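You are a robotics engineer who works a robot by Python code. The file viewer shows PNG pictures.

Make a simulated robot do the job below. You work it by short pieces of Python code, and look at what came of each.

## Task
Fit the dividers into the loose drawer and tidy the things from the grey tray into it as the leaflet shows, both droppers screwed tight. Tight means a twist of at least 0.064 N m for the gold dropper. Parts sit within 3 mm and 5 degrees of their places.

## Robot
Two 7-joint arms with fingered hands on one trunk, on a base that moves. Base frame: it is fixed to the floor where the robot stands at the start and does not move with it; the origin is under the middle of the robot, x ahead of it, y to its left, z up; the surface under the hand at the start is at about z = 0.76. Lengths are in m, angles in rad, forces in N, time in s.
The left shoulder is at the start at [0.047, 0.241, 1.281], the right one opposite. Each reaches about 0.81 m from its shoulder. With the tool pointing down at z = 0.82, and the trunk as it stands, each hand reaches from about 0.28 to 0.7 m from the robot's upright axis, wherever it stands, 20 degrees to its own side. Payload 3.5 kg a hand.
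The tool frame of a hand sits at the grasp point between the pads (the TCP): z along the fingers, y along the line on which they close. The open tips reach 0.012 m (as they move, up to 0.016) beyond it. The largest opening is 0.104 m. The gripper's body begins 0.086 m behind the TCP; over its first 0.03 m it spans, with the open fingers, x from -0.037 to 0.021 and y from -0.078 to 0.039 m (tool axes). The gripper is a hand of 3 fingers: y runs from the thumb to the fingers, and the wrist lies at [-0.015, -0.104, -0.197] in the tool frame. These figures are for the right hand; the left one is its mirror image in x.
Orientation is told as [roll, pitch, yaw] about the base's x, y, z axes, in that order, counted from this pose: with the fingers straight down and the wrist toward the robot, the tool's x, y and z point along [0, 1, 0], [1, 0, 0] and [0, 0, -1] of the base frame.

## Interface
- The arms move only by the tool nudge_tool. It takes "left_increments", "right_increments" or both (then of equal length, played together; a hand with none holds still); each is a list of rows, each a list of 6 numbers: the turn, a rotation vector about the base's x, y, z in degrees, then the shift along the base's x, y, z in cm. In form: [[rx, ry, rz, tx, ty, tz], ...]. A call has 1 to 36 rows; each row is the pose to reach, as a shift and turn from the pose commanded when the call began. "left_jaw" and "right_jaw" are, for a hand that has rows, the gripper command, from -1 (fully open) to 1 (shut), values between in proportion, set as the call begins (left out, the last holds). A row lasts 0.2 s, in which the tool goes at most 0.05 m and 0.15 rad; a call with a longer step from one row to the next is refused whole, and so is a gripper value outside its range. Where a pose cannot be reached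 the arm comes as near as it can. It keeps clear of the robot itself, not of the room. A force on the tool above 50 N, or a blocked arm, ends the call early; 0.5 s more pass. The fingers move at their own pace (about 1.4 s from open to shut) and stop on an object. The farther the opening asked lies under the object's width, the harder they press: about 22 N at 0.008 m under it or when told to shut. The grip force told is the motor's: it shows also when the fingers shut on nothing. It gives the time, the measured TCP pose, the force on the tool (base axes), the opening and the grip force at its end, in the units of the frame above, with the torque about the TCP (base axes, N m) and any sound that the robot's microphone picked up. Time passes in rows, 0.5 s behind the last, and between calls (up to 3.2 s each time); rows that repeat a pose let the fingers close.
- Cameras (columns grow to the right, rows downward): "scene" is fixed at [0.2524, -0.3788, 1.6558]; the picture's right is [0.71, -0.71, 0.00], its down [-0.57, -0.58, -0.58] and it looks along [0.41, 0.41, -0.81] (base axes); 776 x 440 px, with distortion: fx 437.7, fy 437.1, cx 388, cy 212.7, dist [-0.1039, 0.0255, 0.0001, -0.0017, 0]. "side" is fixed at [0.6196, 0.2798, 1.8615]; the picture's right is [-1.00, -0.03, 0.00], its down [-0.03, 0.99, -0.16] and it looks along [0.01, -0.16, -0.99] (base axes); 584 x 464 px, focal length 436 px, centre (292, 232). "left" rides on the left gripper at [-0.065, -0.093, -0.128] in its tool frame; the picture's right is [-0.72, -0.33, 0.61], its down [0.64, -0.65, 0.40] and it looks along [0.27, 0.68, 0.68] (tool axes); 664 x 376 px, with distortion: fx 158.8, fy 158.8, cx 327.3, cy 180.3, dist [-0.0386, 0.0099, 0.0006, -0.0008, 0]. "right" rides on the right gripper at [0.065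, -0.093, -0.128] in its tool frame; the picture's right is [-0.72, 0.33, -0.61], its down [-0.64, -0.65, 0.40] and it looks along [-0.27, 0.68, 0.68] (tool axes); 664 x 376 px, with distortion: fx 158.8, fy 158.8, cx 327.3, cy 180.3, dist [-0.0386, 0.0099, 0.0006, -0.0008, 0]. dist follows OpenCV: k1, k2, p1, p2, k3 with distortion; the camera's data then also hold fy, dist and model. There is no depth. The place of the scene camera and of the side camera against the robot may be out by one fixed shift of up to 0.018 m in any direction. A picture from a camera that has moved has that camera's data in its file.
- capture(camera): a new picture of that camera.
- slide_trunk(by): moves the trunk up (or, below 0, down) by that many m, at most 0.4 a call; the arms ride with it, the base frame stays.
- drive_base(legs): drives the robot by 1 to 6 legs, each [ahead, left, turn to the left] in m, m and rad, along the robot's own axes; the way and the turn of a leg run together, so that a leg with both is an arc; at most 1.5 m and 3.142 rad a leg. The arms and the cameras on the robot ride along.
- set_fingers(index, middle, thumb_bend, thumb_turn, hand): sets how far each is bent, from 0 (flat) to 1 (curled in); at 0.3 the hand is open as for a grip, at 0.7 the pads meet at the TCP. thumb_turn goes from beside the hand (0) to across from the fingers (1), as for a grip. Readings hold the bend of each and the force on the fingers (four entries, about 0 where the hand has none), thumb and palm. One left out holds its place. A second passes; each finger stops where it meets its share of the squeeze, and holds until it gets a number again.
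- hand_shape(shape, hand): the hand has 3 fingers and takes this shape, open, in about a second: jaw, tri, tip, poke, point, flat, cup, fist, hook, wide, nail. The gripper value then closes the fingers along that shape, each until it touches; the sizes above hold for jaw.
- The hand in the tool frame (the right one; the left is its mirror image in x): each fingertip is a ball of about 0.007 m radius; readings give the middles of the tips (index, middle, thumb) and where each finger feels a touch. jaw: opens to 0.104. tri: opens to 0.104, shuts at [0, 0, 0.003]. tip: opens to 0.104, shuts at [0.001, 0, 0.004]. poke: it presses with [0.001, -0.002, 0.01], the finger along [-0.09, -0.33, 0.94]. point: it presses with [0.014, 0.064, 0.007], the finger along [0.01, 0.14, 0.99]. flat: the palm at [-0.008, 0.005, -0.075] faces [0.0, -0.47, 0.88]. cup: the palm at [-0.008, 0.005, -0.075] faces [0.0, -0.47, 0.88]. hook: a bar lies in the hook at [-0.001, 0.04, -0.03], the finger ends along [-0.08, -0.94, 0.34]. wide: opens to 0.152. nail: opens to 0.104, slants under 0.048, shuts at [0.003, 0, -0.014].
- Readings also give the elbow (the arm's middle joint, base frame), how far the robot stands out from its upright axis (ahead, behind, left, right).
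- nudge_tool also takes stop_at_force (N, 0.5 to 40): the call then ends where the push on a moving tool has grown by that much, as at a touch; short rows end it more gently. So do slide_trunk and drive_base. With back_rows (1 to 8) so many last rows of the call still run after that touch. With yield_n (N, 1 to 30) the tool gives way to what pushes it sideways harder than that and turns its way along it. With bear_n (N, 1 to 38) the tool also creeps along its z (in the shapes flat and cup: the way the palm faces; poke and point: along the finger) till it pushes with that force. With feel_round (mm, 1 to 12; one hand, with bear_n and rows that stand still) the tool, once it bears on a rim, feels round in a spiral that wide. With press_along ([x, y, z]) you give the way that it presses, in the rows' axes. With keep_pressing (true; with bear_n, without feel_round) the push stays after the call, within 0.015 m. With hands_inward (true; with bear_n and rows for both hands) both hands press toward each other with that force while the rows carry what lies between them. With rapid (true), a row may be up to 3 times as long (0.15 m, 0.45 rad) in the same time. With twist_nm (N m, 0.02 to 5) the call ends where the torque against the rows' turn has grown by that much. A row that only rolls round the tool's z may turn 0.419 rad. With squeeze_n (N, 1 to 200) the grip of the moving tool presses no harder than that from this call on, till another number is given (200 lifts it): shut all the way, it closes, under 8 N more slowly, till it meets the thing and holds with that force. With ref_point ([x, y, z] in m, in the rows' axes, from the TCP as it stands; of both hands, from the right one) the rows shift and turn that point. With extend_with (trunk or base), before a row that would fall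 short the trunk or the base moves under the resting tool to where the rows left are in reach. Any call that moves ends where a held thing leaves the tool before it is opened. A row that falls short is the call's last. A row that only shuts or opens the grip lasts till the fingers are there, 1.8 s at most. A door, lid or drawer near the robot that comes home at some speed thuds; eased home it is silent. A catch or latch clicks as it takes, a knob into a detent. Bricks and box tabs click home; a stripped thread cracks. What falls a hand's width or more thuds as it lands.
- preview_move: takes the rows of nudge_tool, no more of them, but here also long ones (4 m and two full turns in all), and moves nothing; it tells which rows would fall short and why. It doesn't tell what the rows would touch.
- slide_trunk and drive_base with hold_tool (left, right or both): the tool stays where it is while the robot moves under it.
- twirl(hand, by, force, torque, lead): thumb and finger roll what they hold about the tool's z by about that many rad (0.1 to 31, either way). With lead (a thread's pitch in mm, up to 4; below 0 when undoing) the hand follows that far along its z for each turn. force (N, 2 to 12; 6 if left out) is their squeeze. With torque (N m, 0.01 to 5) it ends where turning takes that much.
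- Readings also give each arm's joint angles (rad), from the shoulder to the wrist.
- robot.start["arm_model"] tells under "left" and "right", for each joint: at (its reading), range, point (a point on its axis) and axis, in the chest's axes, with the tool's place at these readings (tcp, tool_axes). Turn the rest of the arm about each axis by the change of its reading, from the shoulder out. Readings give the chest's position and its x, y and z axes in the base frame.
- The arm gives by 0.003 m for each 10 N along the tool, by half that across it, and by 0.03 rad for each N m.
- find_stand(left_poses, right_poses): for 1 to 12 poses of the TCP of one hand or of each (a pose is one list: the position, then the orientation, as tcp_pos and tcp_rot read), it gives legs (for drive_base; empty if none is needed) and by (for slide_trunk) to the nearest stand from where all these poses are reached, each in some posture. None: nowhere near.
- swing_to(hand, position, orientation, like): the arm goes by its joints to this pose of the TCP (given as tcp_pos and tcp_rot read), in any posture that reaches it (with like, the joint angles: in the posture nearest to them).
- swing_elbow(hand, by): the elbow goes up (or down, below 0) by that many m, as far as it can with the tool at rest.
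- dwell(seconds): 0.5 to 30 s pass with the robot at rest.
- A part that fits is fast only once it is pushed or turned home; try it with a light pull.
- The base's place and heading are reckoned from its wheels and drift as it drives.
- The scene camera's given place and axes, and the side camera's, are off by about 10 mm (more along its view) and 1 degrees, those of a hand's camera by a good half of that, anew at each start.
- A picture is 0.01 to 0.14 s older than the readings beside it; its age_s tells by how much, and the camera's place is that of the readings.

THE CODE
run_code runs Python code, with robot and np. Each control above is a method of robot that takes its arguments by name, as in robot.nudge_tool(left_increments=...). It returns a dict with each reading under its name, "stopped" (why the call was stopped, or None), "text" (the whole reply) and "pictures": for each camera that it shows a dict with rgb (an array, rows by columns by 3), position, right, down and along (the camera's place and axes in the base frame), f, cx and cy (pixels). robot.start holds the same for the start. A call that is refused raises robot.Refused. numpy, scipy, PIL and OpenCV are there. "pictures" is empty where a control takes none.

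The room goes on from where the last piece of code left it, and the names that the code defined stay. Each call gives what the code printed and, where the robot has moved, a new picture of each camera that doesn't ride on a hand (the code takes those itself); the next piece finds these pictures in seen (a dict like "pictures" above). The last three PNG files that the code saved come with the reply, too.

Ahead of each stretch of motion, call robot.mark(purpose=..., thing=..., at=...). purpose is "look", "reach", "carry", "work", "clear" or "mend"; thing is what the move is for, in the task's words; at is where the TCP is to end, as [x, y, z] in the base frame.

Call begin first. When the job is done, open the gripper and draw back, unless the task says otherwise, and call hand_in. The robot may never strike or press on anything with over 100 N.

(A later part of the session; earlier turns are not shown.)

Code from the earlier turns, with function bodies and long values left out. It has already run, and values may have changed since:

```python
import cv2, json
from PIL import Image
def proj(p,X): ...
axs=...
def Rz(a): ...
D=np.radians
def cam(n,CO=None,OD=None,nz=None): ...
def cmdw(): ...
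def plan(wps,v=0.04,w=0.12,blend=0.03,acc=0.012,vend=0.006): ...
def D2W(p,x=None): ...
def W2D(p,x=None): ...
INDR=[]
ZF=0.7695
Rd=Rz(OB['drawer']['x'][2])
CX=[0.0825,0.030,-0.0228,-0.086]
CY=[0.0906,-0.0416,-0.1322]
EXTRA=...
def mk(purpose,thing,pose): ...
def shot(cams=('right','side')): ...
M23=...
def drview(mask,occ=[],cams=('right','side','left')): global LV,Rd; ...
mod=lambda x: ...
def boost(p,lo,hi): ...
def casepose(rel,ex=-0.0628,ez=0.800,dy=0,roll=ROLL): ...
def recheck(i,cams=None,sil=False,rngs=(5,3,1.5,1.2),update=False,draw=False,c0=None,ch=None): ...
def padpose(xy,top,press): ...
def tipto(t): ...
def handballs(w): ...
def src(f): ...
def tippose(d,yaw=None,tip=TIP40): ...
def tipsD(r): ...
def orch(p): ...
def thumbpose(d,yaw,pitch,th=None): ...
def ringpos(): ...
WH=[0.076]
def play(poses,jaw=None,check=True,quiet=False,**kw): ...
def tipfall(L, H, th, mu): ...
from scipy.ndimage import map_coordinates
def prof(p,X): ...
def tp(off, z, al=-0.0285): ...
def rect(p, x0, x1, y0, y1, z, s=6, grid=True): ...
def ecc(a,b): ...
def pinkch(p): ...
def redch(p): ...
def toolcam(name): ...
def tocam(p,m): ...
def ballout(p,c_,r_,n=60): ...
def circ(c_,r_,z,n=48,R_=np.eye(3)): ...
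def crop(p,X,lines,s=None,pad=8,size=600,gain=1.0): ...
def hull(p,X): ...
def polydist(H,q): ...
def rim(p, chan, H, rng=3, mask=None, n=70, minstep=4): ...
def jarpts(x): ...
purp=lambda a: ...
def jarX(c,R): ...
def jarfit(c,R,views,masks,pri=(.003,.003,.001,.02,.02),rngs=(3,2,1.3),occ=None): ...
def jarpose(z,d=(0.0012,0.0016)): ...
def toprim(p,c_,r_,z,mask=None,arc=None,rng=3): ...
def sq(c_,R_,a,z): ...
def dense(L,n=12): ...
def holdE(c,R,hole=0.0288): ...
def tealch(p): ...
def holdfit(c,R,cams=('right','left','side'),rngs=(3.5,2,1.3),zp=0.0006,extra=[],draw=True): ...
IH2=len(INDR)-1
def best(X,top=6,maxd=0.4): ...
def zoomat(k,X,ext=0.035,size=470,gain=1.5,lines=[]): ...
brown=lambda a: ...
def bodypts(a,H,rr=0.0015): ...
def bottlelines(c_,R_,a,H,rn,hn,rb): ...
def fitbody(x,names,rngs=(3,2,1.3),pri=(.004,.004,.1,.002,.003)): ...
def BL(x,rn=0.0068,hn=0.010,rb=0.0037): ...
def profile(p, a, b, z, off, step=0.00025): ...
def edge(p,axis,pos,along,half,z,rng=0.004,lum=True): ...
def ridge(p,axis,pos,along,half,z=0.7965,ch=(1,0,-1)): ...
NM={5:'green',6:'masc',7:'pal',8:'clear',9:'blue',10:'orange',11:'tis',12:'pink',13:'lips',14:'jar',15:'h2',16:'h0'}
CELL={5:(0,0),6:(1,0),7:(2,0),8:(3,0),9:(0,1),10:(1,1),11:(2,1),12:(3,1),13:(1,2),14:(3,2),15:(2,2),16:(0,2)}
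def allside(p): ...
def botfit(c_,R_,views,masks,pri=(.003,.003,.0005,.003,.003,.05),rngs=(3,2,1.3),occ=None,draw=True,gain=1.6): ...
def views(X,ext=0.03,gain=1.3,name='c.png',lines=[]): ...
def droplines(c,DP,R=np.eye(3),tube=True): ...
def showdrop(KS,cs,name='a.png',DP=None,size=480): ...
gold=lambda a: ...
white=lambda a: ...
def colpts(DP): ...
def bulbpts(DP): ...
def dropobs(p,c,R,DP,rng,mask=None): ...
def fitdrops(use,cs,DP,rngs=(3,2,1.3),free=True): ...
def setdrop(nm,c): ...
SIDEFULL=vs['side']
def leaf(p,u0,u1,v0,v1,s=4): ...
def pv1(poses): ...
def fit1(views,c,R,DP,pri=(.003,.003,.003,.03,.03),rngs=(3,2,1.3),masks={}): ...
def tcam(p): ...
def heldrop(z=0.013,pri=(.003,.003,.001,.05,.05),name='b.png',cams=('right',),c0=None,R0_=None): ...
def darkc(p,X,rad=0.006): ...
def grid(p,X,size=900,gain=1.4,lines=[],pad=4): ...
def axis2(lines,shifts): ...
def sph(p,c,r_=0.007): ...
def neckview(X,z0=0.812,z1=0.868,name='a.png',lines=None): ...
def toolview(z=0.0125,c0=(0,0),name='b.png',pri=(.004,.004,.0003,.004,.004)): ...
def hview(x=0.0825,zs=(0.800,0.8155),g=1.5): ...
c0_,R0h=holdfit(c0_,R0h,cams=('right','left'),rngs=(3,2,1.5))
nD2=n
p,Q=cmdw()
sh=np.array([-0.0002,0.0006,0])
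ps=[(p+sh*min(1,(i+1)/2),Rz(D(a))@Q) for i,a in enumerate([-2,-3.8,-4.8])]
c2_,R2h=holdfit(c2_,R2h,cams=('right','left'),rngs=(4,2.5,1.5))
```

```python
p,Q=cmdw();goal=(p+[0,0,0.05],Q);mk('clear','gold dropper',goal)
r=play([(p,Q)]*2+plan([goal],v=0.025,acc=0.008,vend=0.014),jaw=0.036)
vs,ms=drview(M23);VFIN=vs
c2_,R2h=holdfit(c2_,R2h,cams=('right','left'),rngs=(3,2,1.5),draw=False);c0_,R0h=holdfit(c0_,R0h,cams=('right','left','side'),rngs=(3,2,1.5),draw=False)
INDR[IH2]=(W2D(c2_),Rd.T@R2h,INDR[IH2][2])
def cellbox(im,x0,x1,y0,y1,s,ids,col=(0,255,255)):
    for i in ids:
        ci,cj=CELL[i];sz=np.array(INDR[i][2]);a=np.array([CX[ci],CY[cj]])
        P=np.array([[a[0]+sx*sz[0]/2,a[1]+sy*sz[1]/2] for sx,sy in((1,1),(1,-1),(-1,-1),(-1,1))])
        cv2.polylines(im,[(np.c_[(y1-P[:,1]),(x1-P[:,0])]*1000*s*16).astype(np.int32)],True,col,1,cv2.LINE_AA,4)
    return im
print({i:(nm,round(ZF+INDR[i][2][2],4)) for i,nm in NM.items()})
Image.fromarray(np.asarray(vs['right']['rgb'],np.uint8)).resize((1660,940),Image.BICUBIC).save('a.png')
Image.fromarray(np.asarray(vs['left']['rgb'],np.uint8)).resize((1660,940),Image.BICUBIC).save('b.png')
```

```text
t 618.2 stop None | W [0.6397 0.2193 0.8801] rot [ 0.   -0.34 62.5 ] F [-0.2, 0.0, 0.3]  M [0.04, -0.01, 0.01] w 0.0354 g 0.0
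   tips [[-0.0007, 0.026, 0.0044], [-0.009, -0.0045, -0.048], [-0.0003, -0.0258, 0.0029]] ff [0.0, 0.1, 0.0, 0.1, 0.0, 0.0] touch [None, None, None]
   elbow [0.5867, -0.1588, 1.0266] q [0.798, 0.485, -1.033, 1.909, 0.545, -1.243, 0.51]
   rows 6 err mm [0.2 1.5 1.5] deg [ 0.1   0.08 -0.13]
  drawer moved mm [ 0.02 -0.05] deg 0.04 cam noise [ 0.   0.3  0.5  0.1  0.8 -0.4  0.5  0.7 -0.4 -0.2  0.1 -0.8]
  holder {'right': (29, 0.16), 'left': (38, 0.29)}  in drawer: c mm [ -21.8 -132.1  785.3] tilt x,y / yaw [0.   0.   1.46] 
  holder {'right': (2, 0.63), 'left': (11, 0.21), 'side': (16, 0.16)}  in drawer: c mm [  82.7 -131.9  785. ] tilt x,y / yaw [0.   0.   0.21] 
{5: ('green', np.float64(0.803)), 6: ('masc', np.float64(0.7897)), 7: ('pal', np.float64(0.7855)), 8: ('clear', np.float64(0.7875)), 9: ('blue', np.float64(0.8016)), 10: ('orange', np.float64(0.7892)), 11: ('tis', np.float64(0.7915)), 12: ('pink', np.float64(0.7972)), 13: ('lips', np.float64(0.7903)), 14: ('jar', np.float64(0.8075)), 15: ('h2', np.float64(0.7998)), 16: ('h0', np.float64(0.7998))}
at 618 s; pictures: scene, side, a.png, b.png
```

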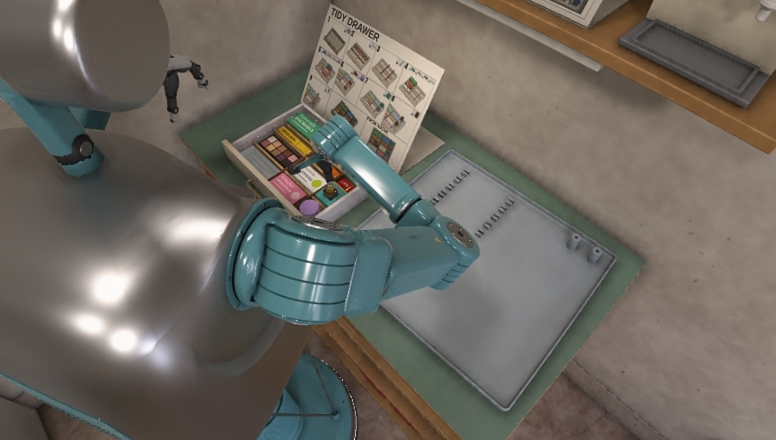

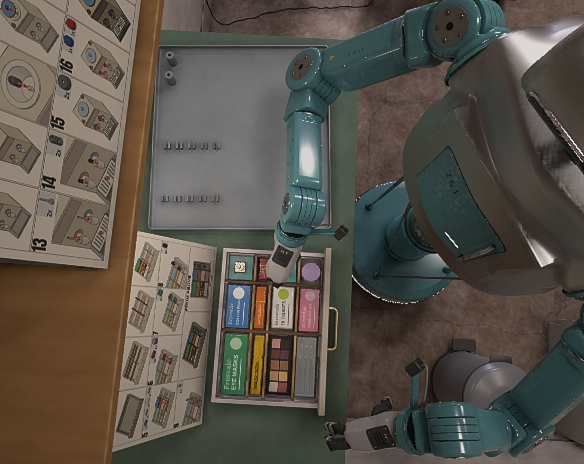

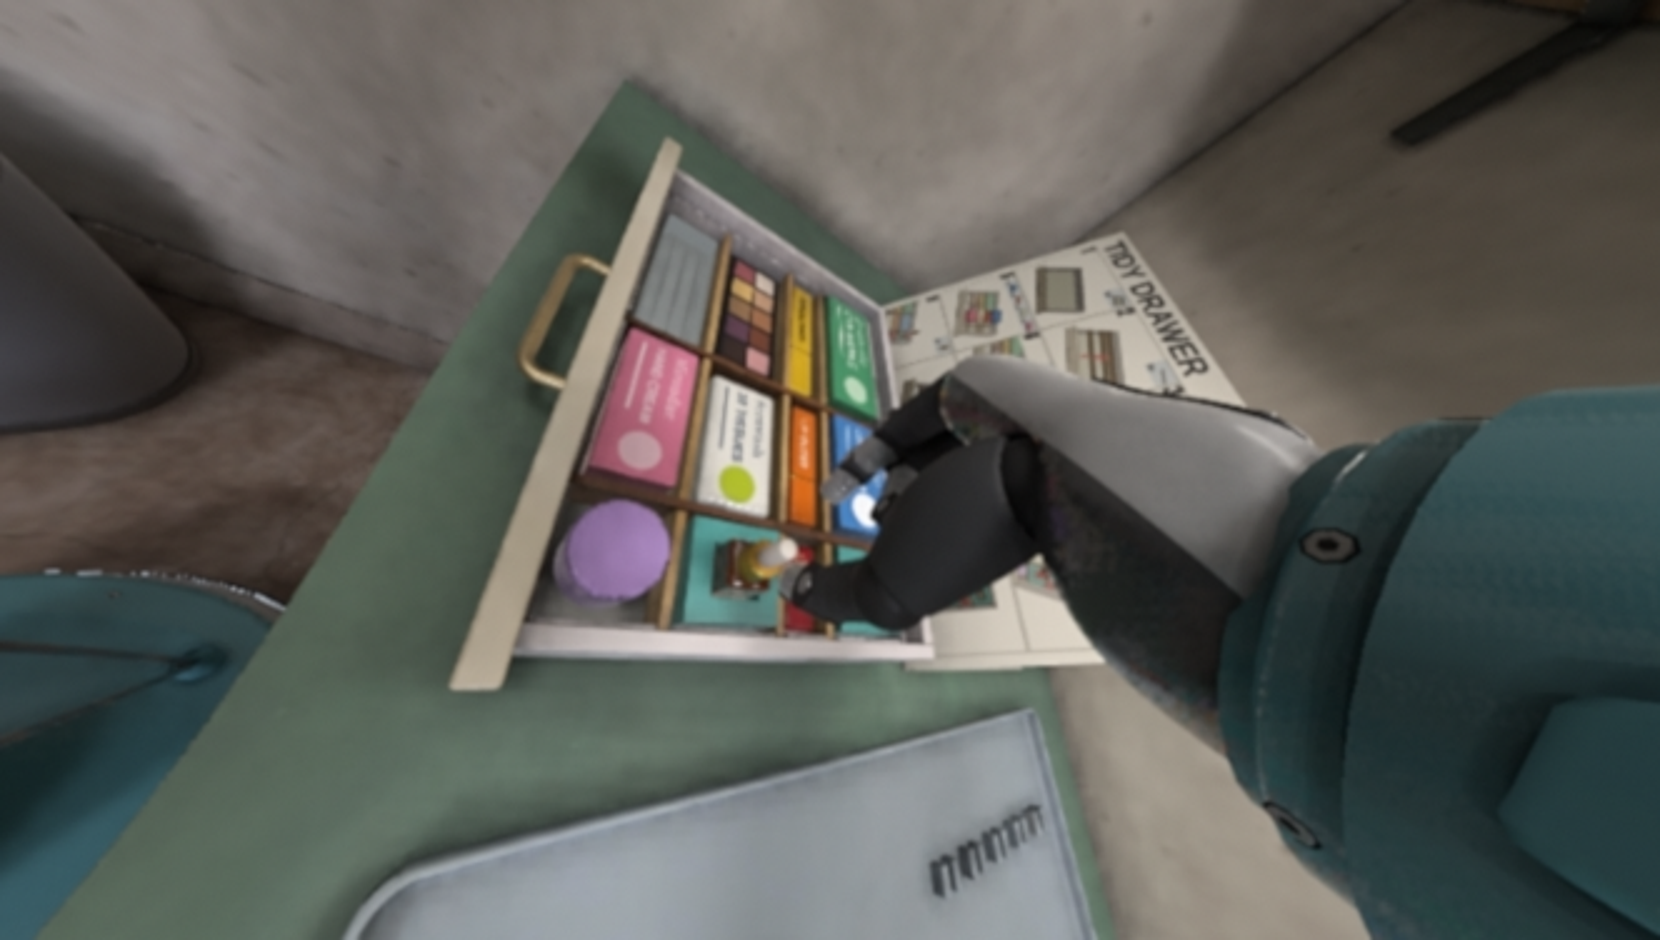

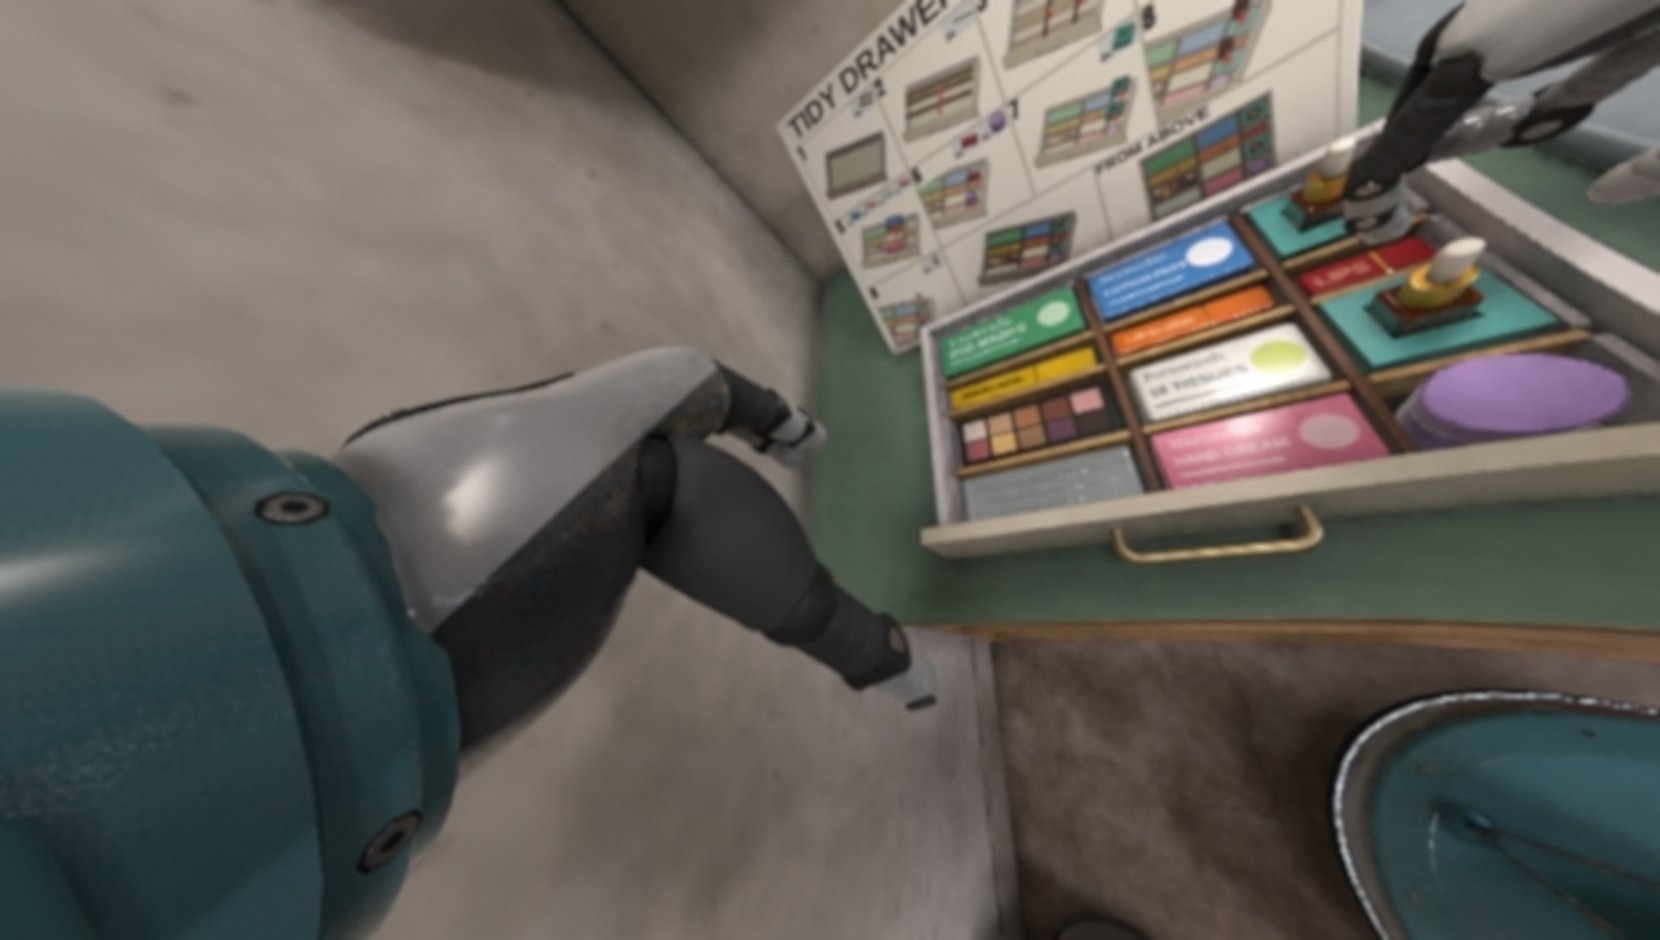

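```python
def itemviews(ids,name,s=4,cams=('right','side','left'),vs=None):
    vs=vs or VFIN;rows=[]
    for i in ids:
        ci,cj=CELL[i];sz=np.array(INDR[i][2]);z=ZF+sz[2]-0.0005;hy={0:0.08,1:0.062,2:0.04}[cj];x0,x1,y0,y1=CX[ci]-sz[0]/2-0.012,CX[ci]+sz[0]/2+0.012,CY[cj]-hy,CY[cj]+hy
        rows.append(np.hstack([cellbox(np.clip(rect(vs[k],x0,x1,y0,y1,z,s=s)*1.2,0,255).astype(np.uint8),x0,x1,y0,y1,s,[i]) for k in cams]))
    w=min(r_.shape[1] for r_ in rows);Image.fromarray(np.vstack([r_[:,:w] for r_ in rows])).save(name)
itemviews([5,6,7,8],'a.png',s=4);itemviews([9,10,11,12],'b.png',s=5)
print([(NM[i],(np.array(INDR[i][2])*1000).round(1).tolist()) for i in NM])
```

```text
[('green', [53.1, 134.4, 33.5]), ('masc', [22.6, 133.6, 20.2]), ('pal', [52.4, 134.0, 16.0]), ('clear', [45.0, 133.5, 18.0]), ('blue', [53.4, 99.6, 32.1]), ('orange', [22.0, 98.9, 19.7]), ('tis', [50.8, 98.3, 22.0]), ('pink', [45.4, 99.8, 27.7]), ('lips', [21.6, 52.8, 20.8]), ('jar', [46.0, 40.0, 38.0]), ('h2', [56.0, 56.0, 30.3]), ('h0', [56.0, 56.0, 30.3])]
at 618 s; pictures: a.png, b.png
```

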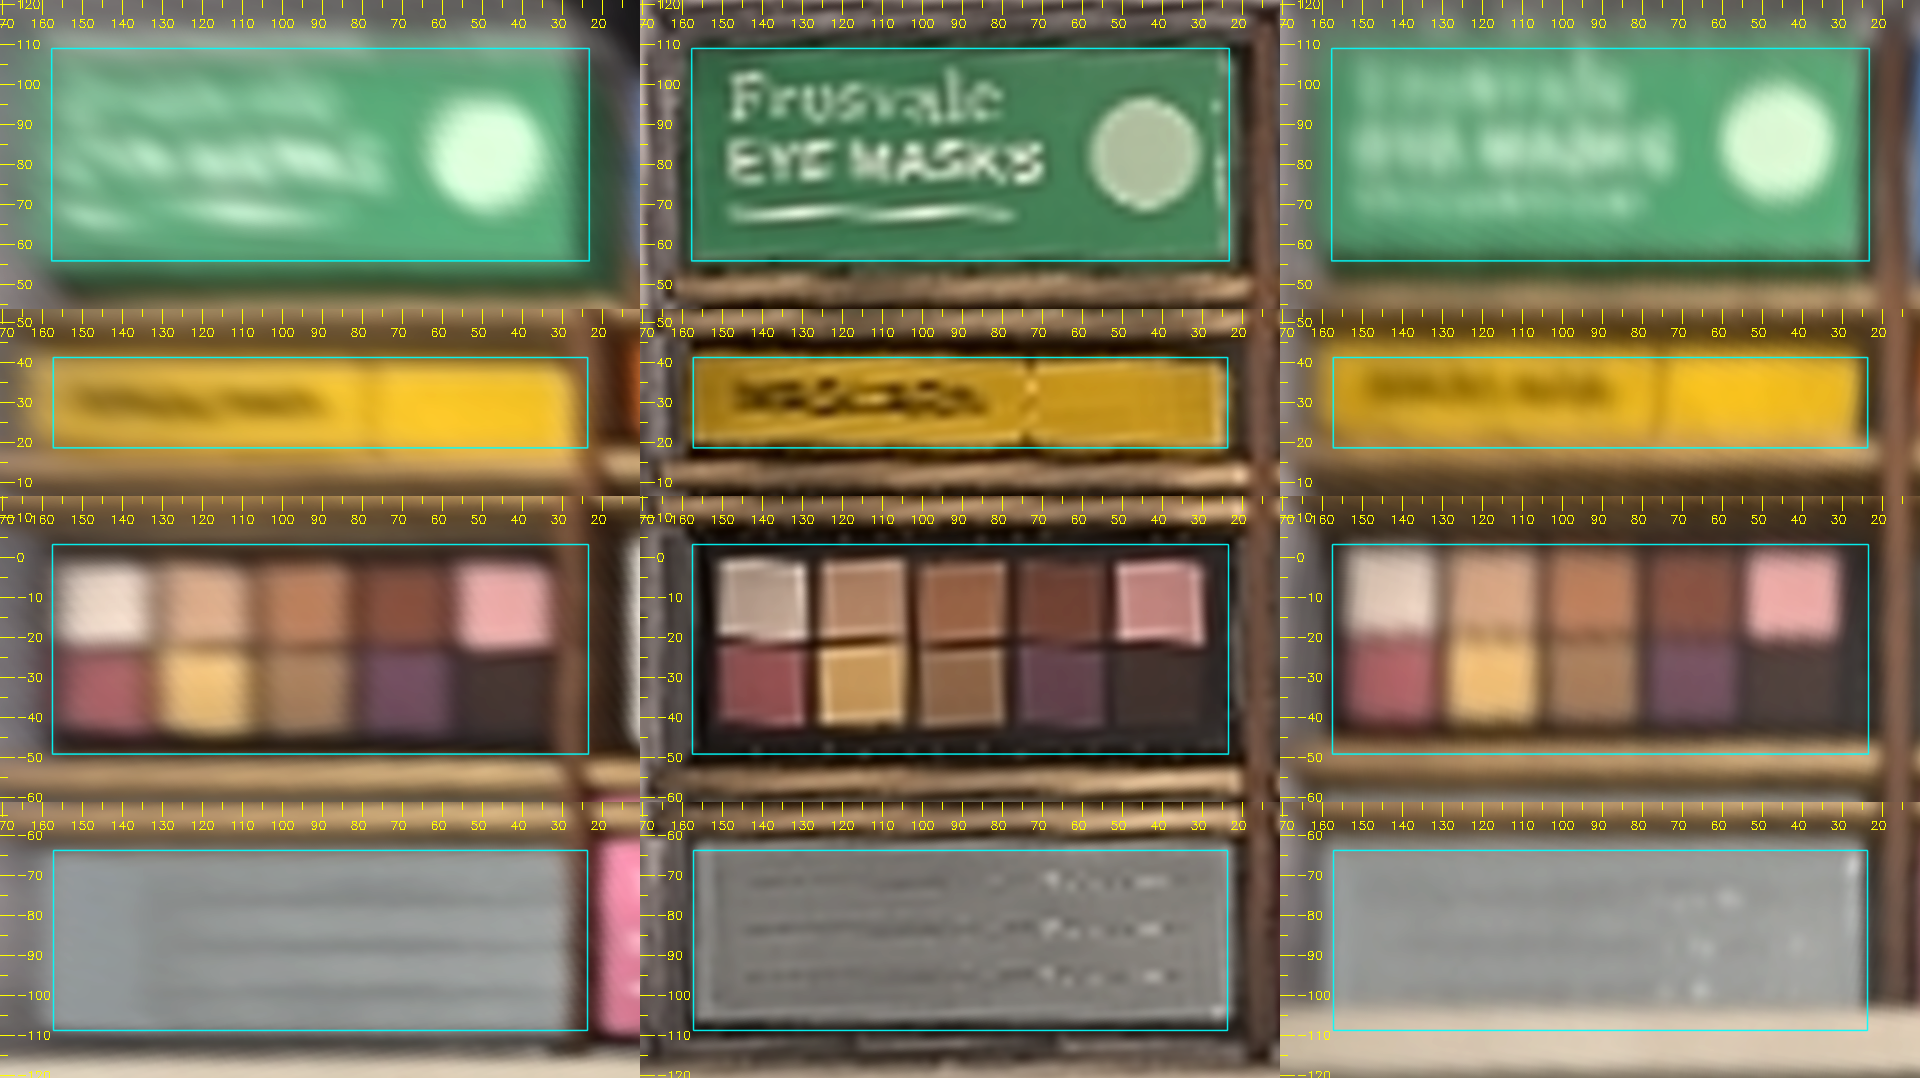

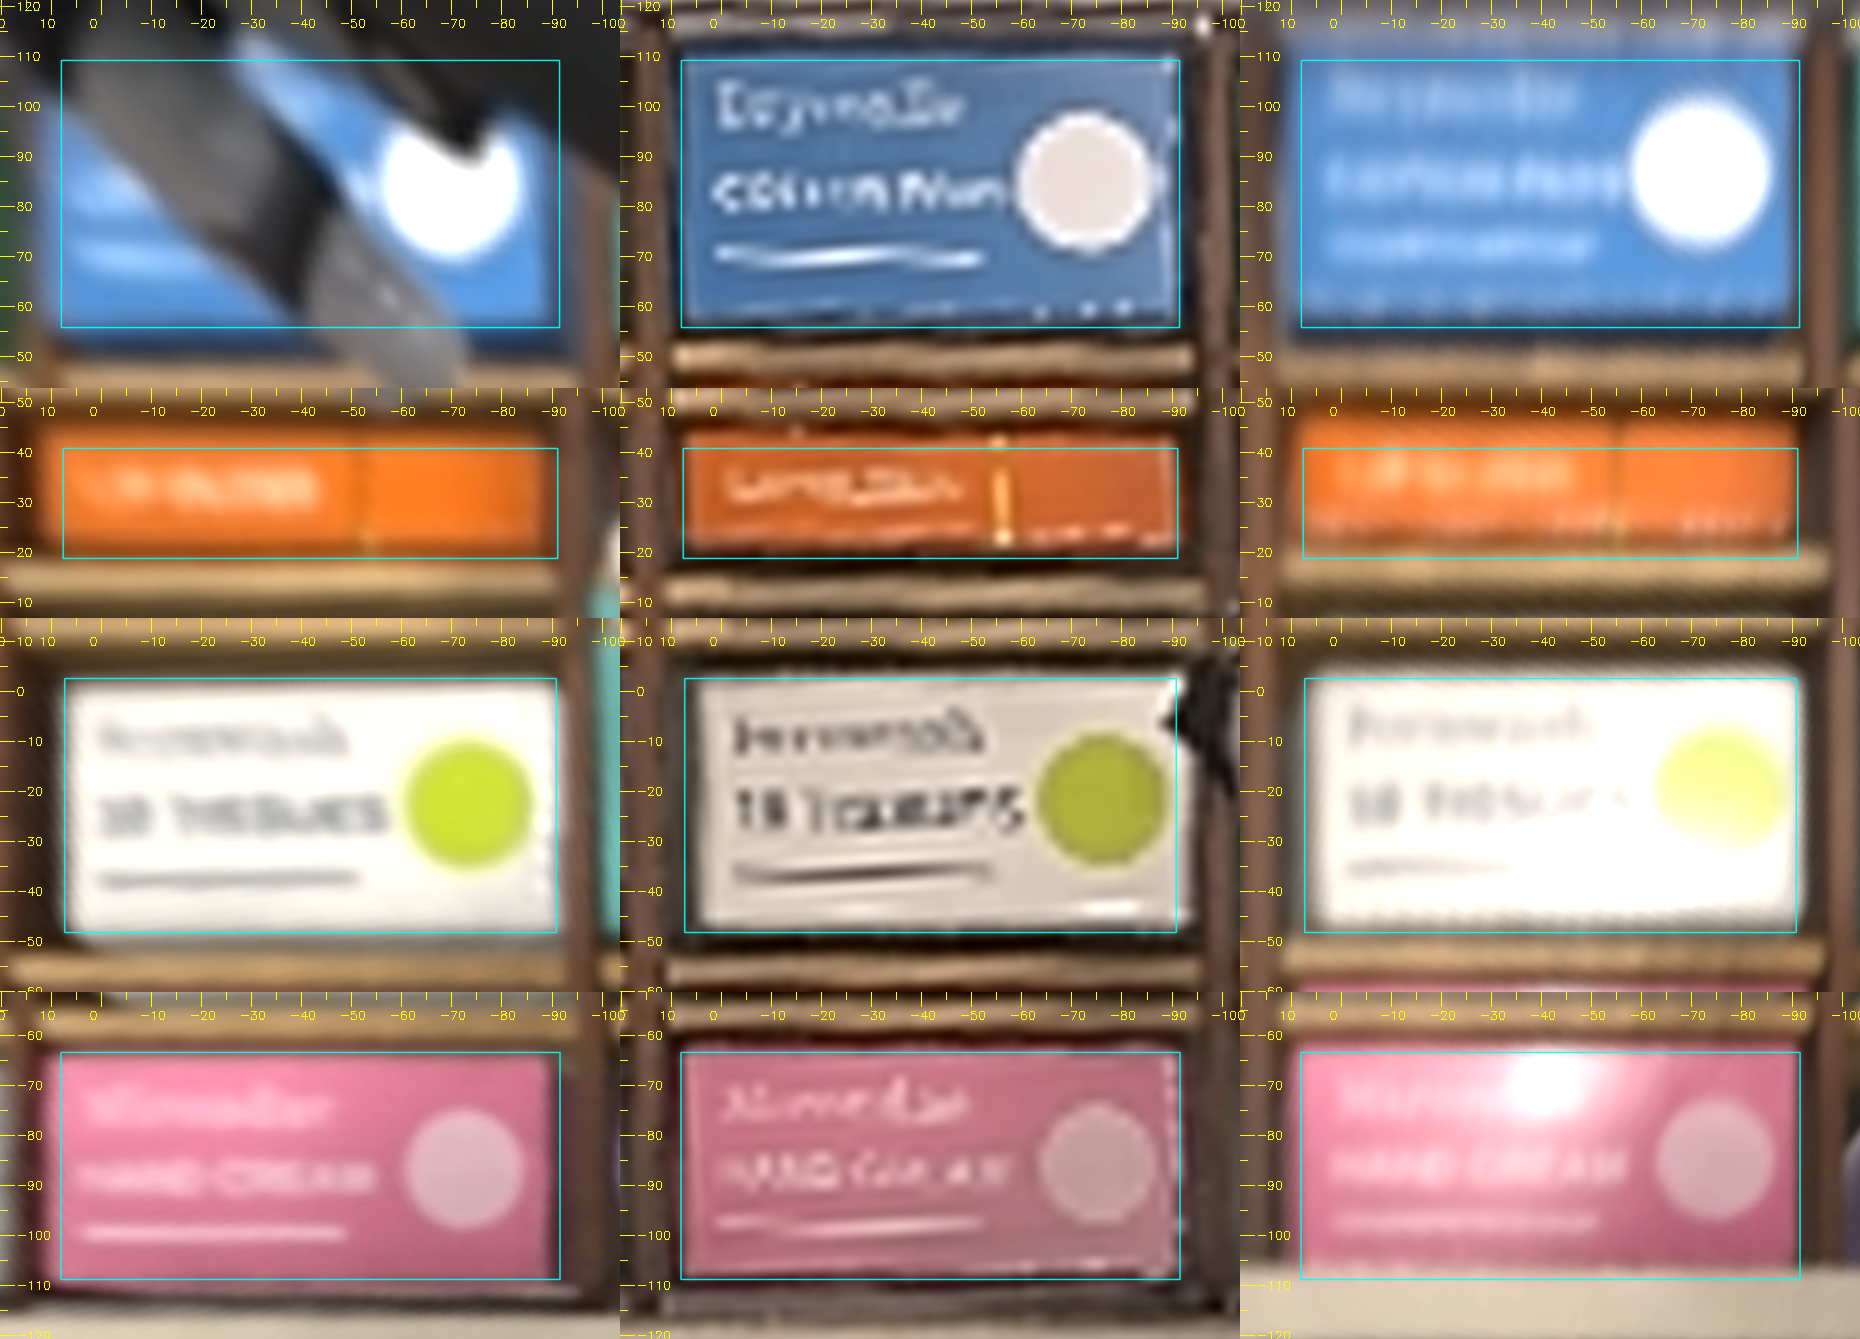

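```python
import matplotlib
matplotlib.use('Agg')
import matplotlib.pyplot as plt
def prof(p,ax,c,o,h,z,lo,hi):
    t=np.arange(lo,hi,0.0002);oo=np.linspace(o-h,o+h,41);T,O_=np.meshgrid(t,oo,indexing='ij')
    P=np.c_[T.ravel(),O_.ravel(),np.full(T.size,z)] if ax==0 else np.c_[O_.ravel(),T.ravel(),np.full(T.size,z)]
    uv=proj(p,D2W(P));im=np.asarray(p['rgb'],float)
    return t*1000,np.stack([map_coordinates(im[...,k],[uv[:,1],uv[:,0]],order=3).reshape(T.shape).mean(1) for k in range(3)],1)
fig,axs=plt.subplots(4,2,figsize=(18,13))
for row,(p_,nm) in enumerate([(cam(nD2+'side'),'side'),(SIDEFULL,'side2'),(VFIN['right'],'right'),(VFIN['left'],'left')]):
    for col,(lo,hi) in enumerate([(-0.108,-0.085),(-0.002,0.024)]):
        for z,ls in((0.7912,'-'),(0.7965,'--')):
            t,v=prof(p_,1,0,-0.0228,0.018,z,lo,hi)
            axs[row,col].plot(t,v[:,0],'r'+ls);axs[row,col].plot(t,v[:,2],'b'+ls)
        axs[row,col].set_title(nm);axs[row,col].set_xticks(np.arange(np.ceil(lo*1000),hi*1000,1));axs[row,col].grid()
plt.tight_layout();plt.savefig('a.png',dpi=100)
print([( (np.array(c)*1000).round(1),(np.array(s)*1000).round(1)) for c,R,s in INDR[:5]], W2D(cam(nD2+'side')['position']))
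```

```text
Traceback (most recent call last):
  File "code335", line 1, in <module>
    import matplotlib
ModuleNotFoundError: No module named 'matplotlib'
at 618 s; pictures: none, as the robot has not moved
```

```python
def prof(p,ax,o,h,z,lo,hi):
    t=np.arange(lo,hi,0.0002);oo=np.linspace(o-h,o+h,41);T,O_=np.meshgrid(t,oo,indexing='ij')
    P=np.c_[T.ravel(),O_.ravel(),np.full(T.size,z)] if ax==0 else np.c_[O_.ravel(),T.ravel(),np.full(T.size,z)]
    uv=proj(p,D2W(P));im=np.asarray(p['rgb'],float)
    return t*1000,np.stack([map_coordinates(im[...,k],[uv[:,1],uv[:,0]],order=3).reshape(T.shape).mean(1) for k in range(3)],1)
def plot(p_,nm,ax,o,h,zs,lo,hi,W=900,H=330):
    im=np.full((H,W,3),255,np.uint8);sx=W/((hi-lo)*1000)
    for k in range(int(np.ceil(lo*1000)),int(hi*1000)+1):
        x=int((k-lo*1000)*sx);cv2.line(im,(x,0),(x,H),(225,225,225));
        if k%2==0: cv2.putText(im,str(k),(x-14,H-4),0,0.42,(0,0,0))
    for z,th in zip(zs,(2,1)):
        t,v=prof(p_,ax,o,h,z,lo,hi)
        for c_,col in((0,(220,0,0)),(2,(0,0,220))): cv2.polylines(im,[np.c_[(t-lo*1000)*sx,H-18-v[:,c_]*1.2].astype(np.int32)],False,col,th,cv2.LINE_AA)
    cv2.putText(im,nm,(5,15),0,0.5,(0,0,0));return im
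Image.fromarray(np.vstack([np.hstack([plot(p_,nm,1,-0.0228,0.018,(0.7912,0.7965),lo,hi) for lo,hi in[(-0.108,-0.085),(-0.001,0.022)]]) for p_,nm in[(cam(nD2+'side'),'side'),(SIDEFULL,'side2'),(VFIN['right'],'right'),(VFIN['left'],'left')]])).save('a.png')
print([( (np.array(c)*1000).round(1),(np.array(s)*1000).round(1)) for c,R,s in INDR[:5]], W2D(cam(nD2+'side')['position']))
```

```text
[(array([ 49.3,   0. , 782.8]), array([  5. , 333.5,  26.5])), (array([ 10.5,   0. , 782.8]), array([  5. , 333.5,  26.5])), (array([-56.1,   0. , 782.8]), array([  5. , 333.5,  26.5])), (array([  0. ,  15.9, 782.8]), array([  5. , 233. ,  26.5])), (array([  0. , -99.4, 782.8]), array([  5. , 233. ,  26.5]))] [-0.0431 -0.0601  1.8532]
at 618 s; pictures: a.png
```

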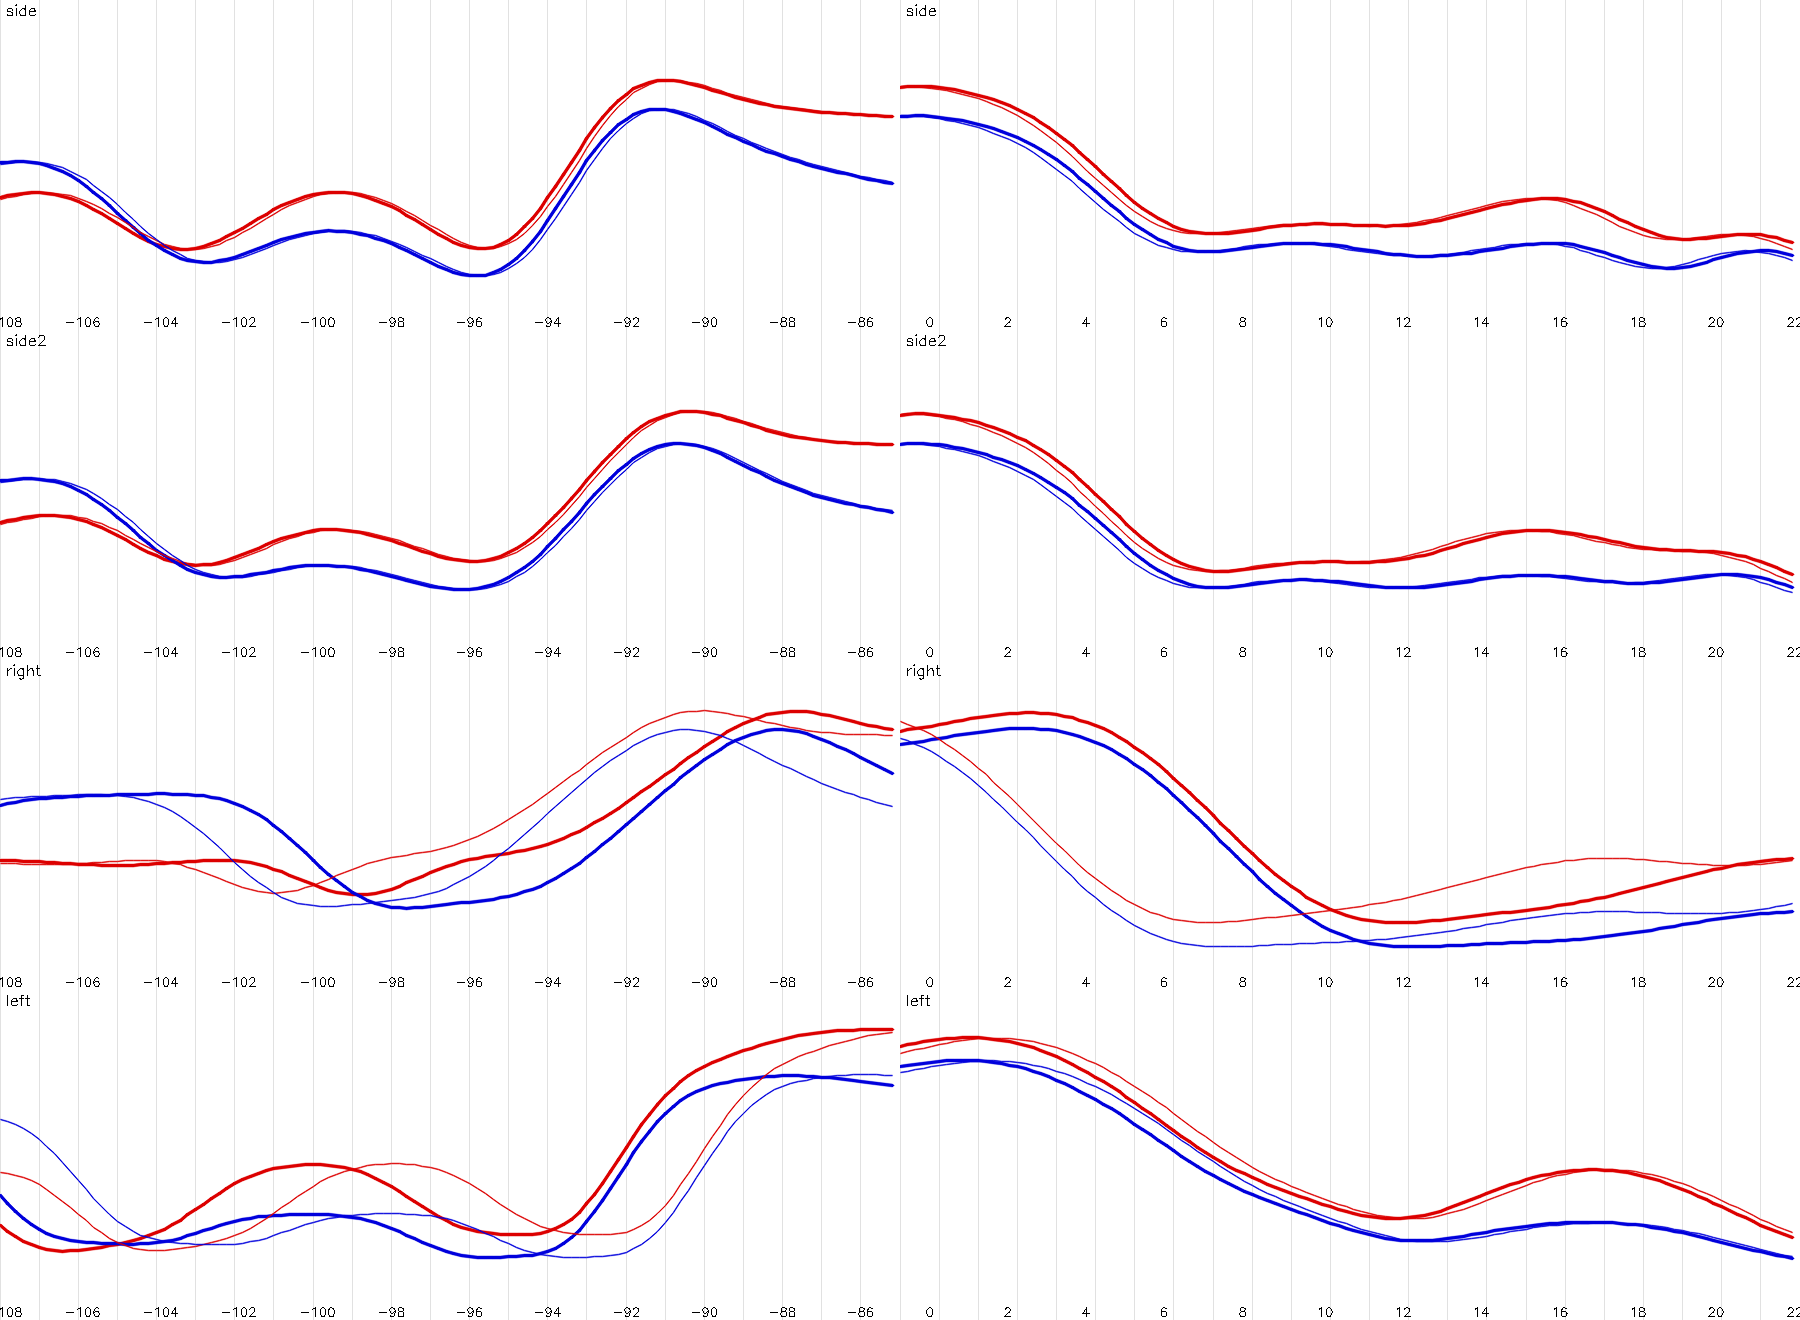

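```python
import inspect
print(INDR[11]); print(EXTRA.keys()); print(cmdw()); print(WH)
```

```text
(array([-0.0226, -0.0435,  0.7805]), array([[1., 0., 0.],
       [0., 1., 0.],
       [0., 0., 1.]]), array([0.0508, 0.0983, 0.022 ]))
dict_keys(['d1', 'd2', 'leaflet', 'rimL', 'neck0', 'neck2'])
(array([0.6395, 0.2177, 0.8786]), array([[-0.8881,  0.4596,  0.0041],
       [ 0.4597,  0.8881,  0.0035],
       [-0.002 ,  0.005 , -1.    ]]))
[0.052]
at 618 s; pictures: none, as the robot has not moved
```

```python
print(EXTRA['neck2'],EXTRA['neck0'])
print(CX,CY,CELL,ZF)
n=shot(('right','side','left','scene'))
print(n)
vs={c_:cam(n+(c_[0] if c_ in('left','right') else c_)) for c_ in ('right','side','left')}
Image.fromarray(np.asarray(vs['right']['rgb']).astype(np.uint8)).resize((1328,752),Image.LANCZOS).save('r.png')
Image.fromarray(np.asarray(vs['side']['rgb']).astype(np.uint8)).resize((1168,928),Image.LANCZOS).save('s.png')
itemviews([11],'t.png',s=5,vs=vs)
```

```text
(array([0.6388, 0.2179, 0.822 ]), array([[1., 0., 0.],
       [0., 1., 0.],
       [0., 0., 1.]]), array([0.0135, 0.0135, 0.012 ])) (array([0.7452, 0.2142, 0.834 ]), array([[1., 0., 0.],
       [0., 1., 0.],
       [0., 0., 1.]]), array([0.019, 0.019, 0.038]))
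[0.0825, 0.03, -0.0228, -0.086] [0.0906, -0.0416, -0.1322] {5: (0, 0), 6: (1, 0), 7: (2, 0), 8: (3, 0), 9: (0, 1), 10: (1, 1), 11: (2, 1), 12: (3, 1), 13: (1, 2), 14: (3, 2), 15: (2, 2), 16: (0, 2)} 0.7695
v194_
at 618 s; pictures: r.png, s.png, t.png
```

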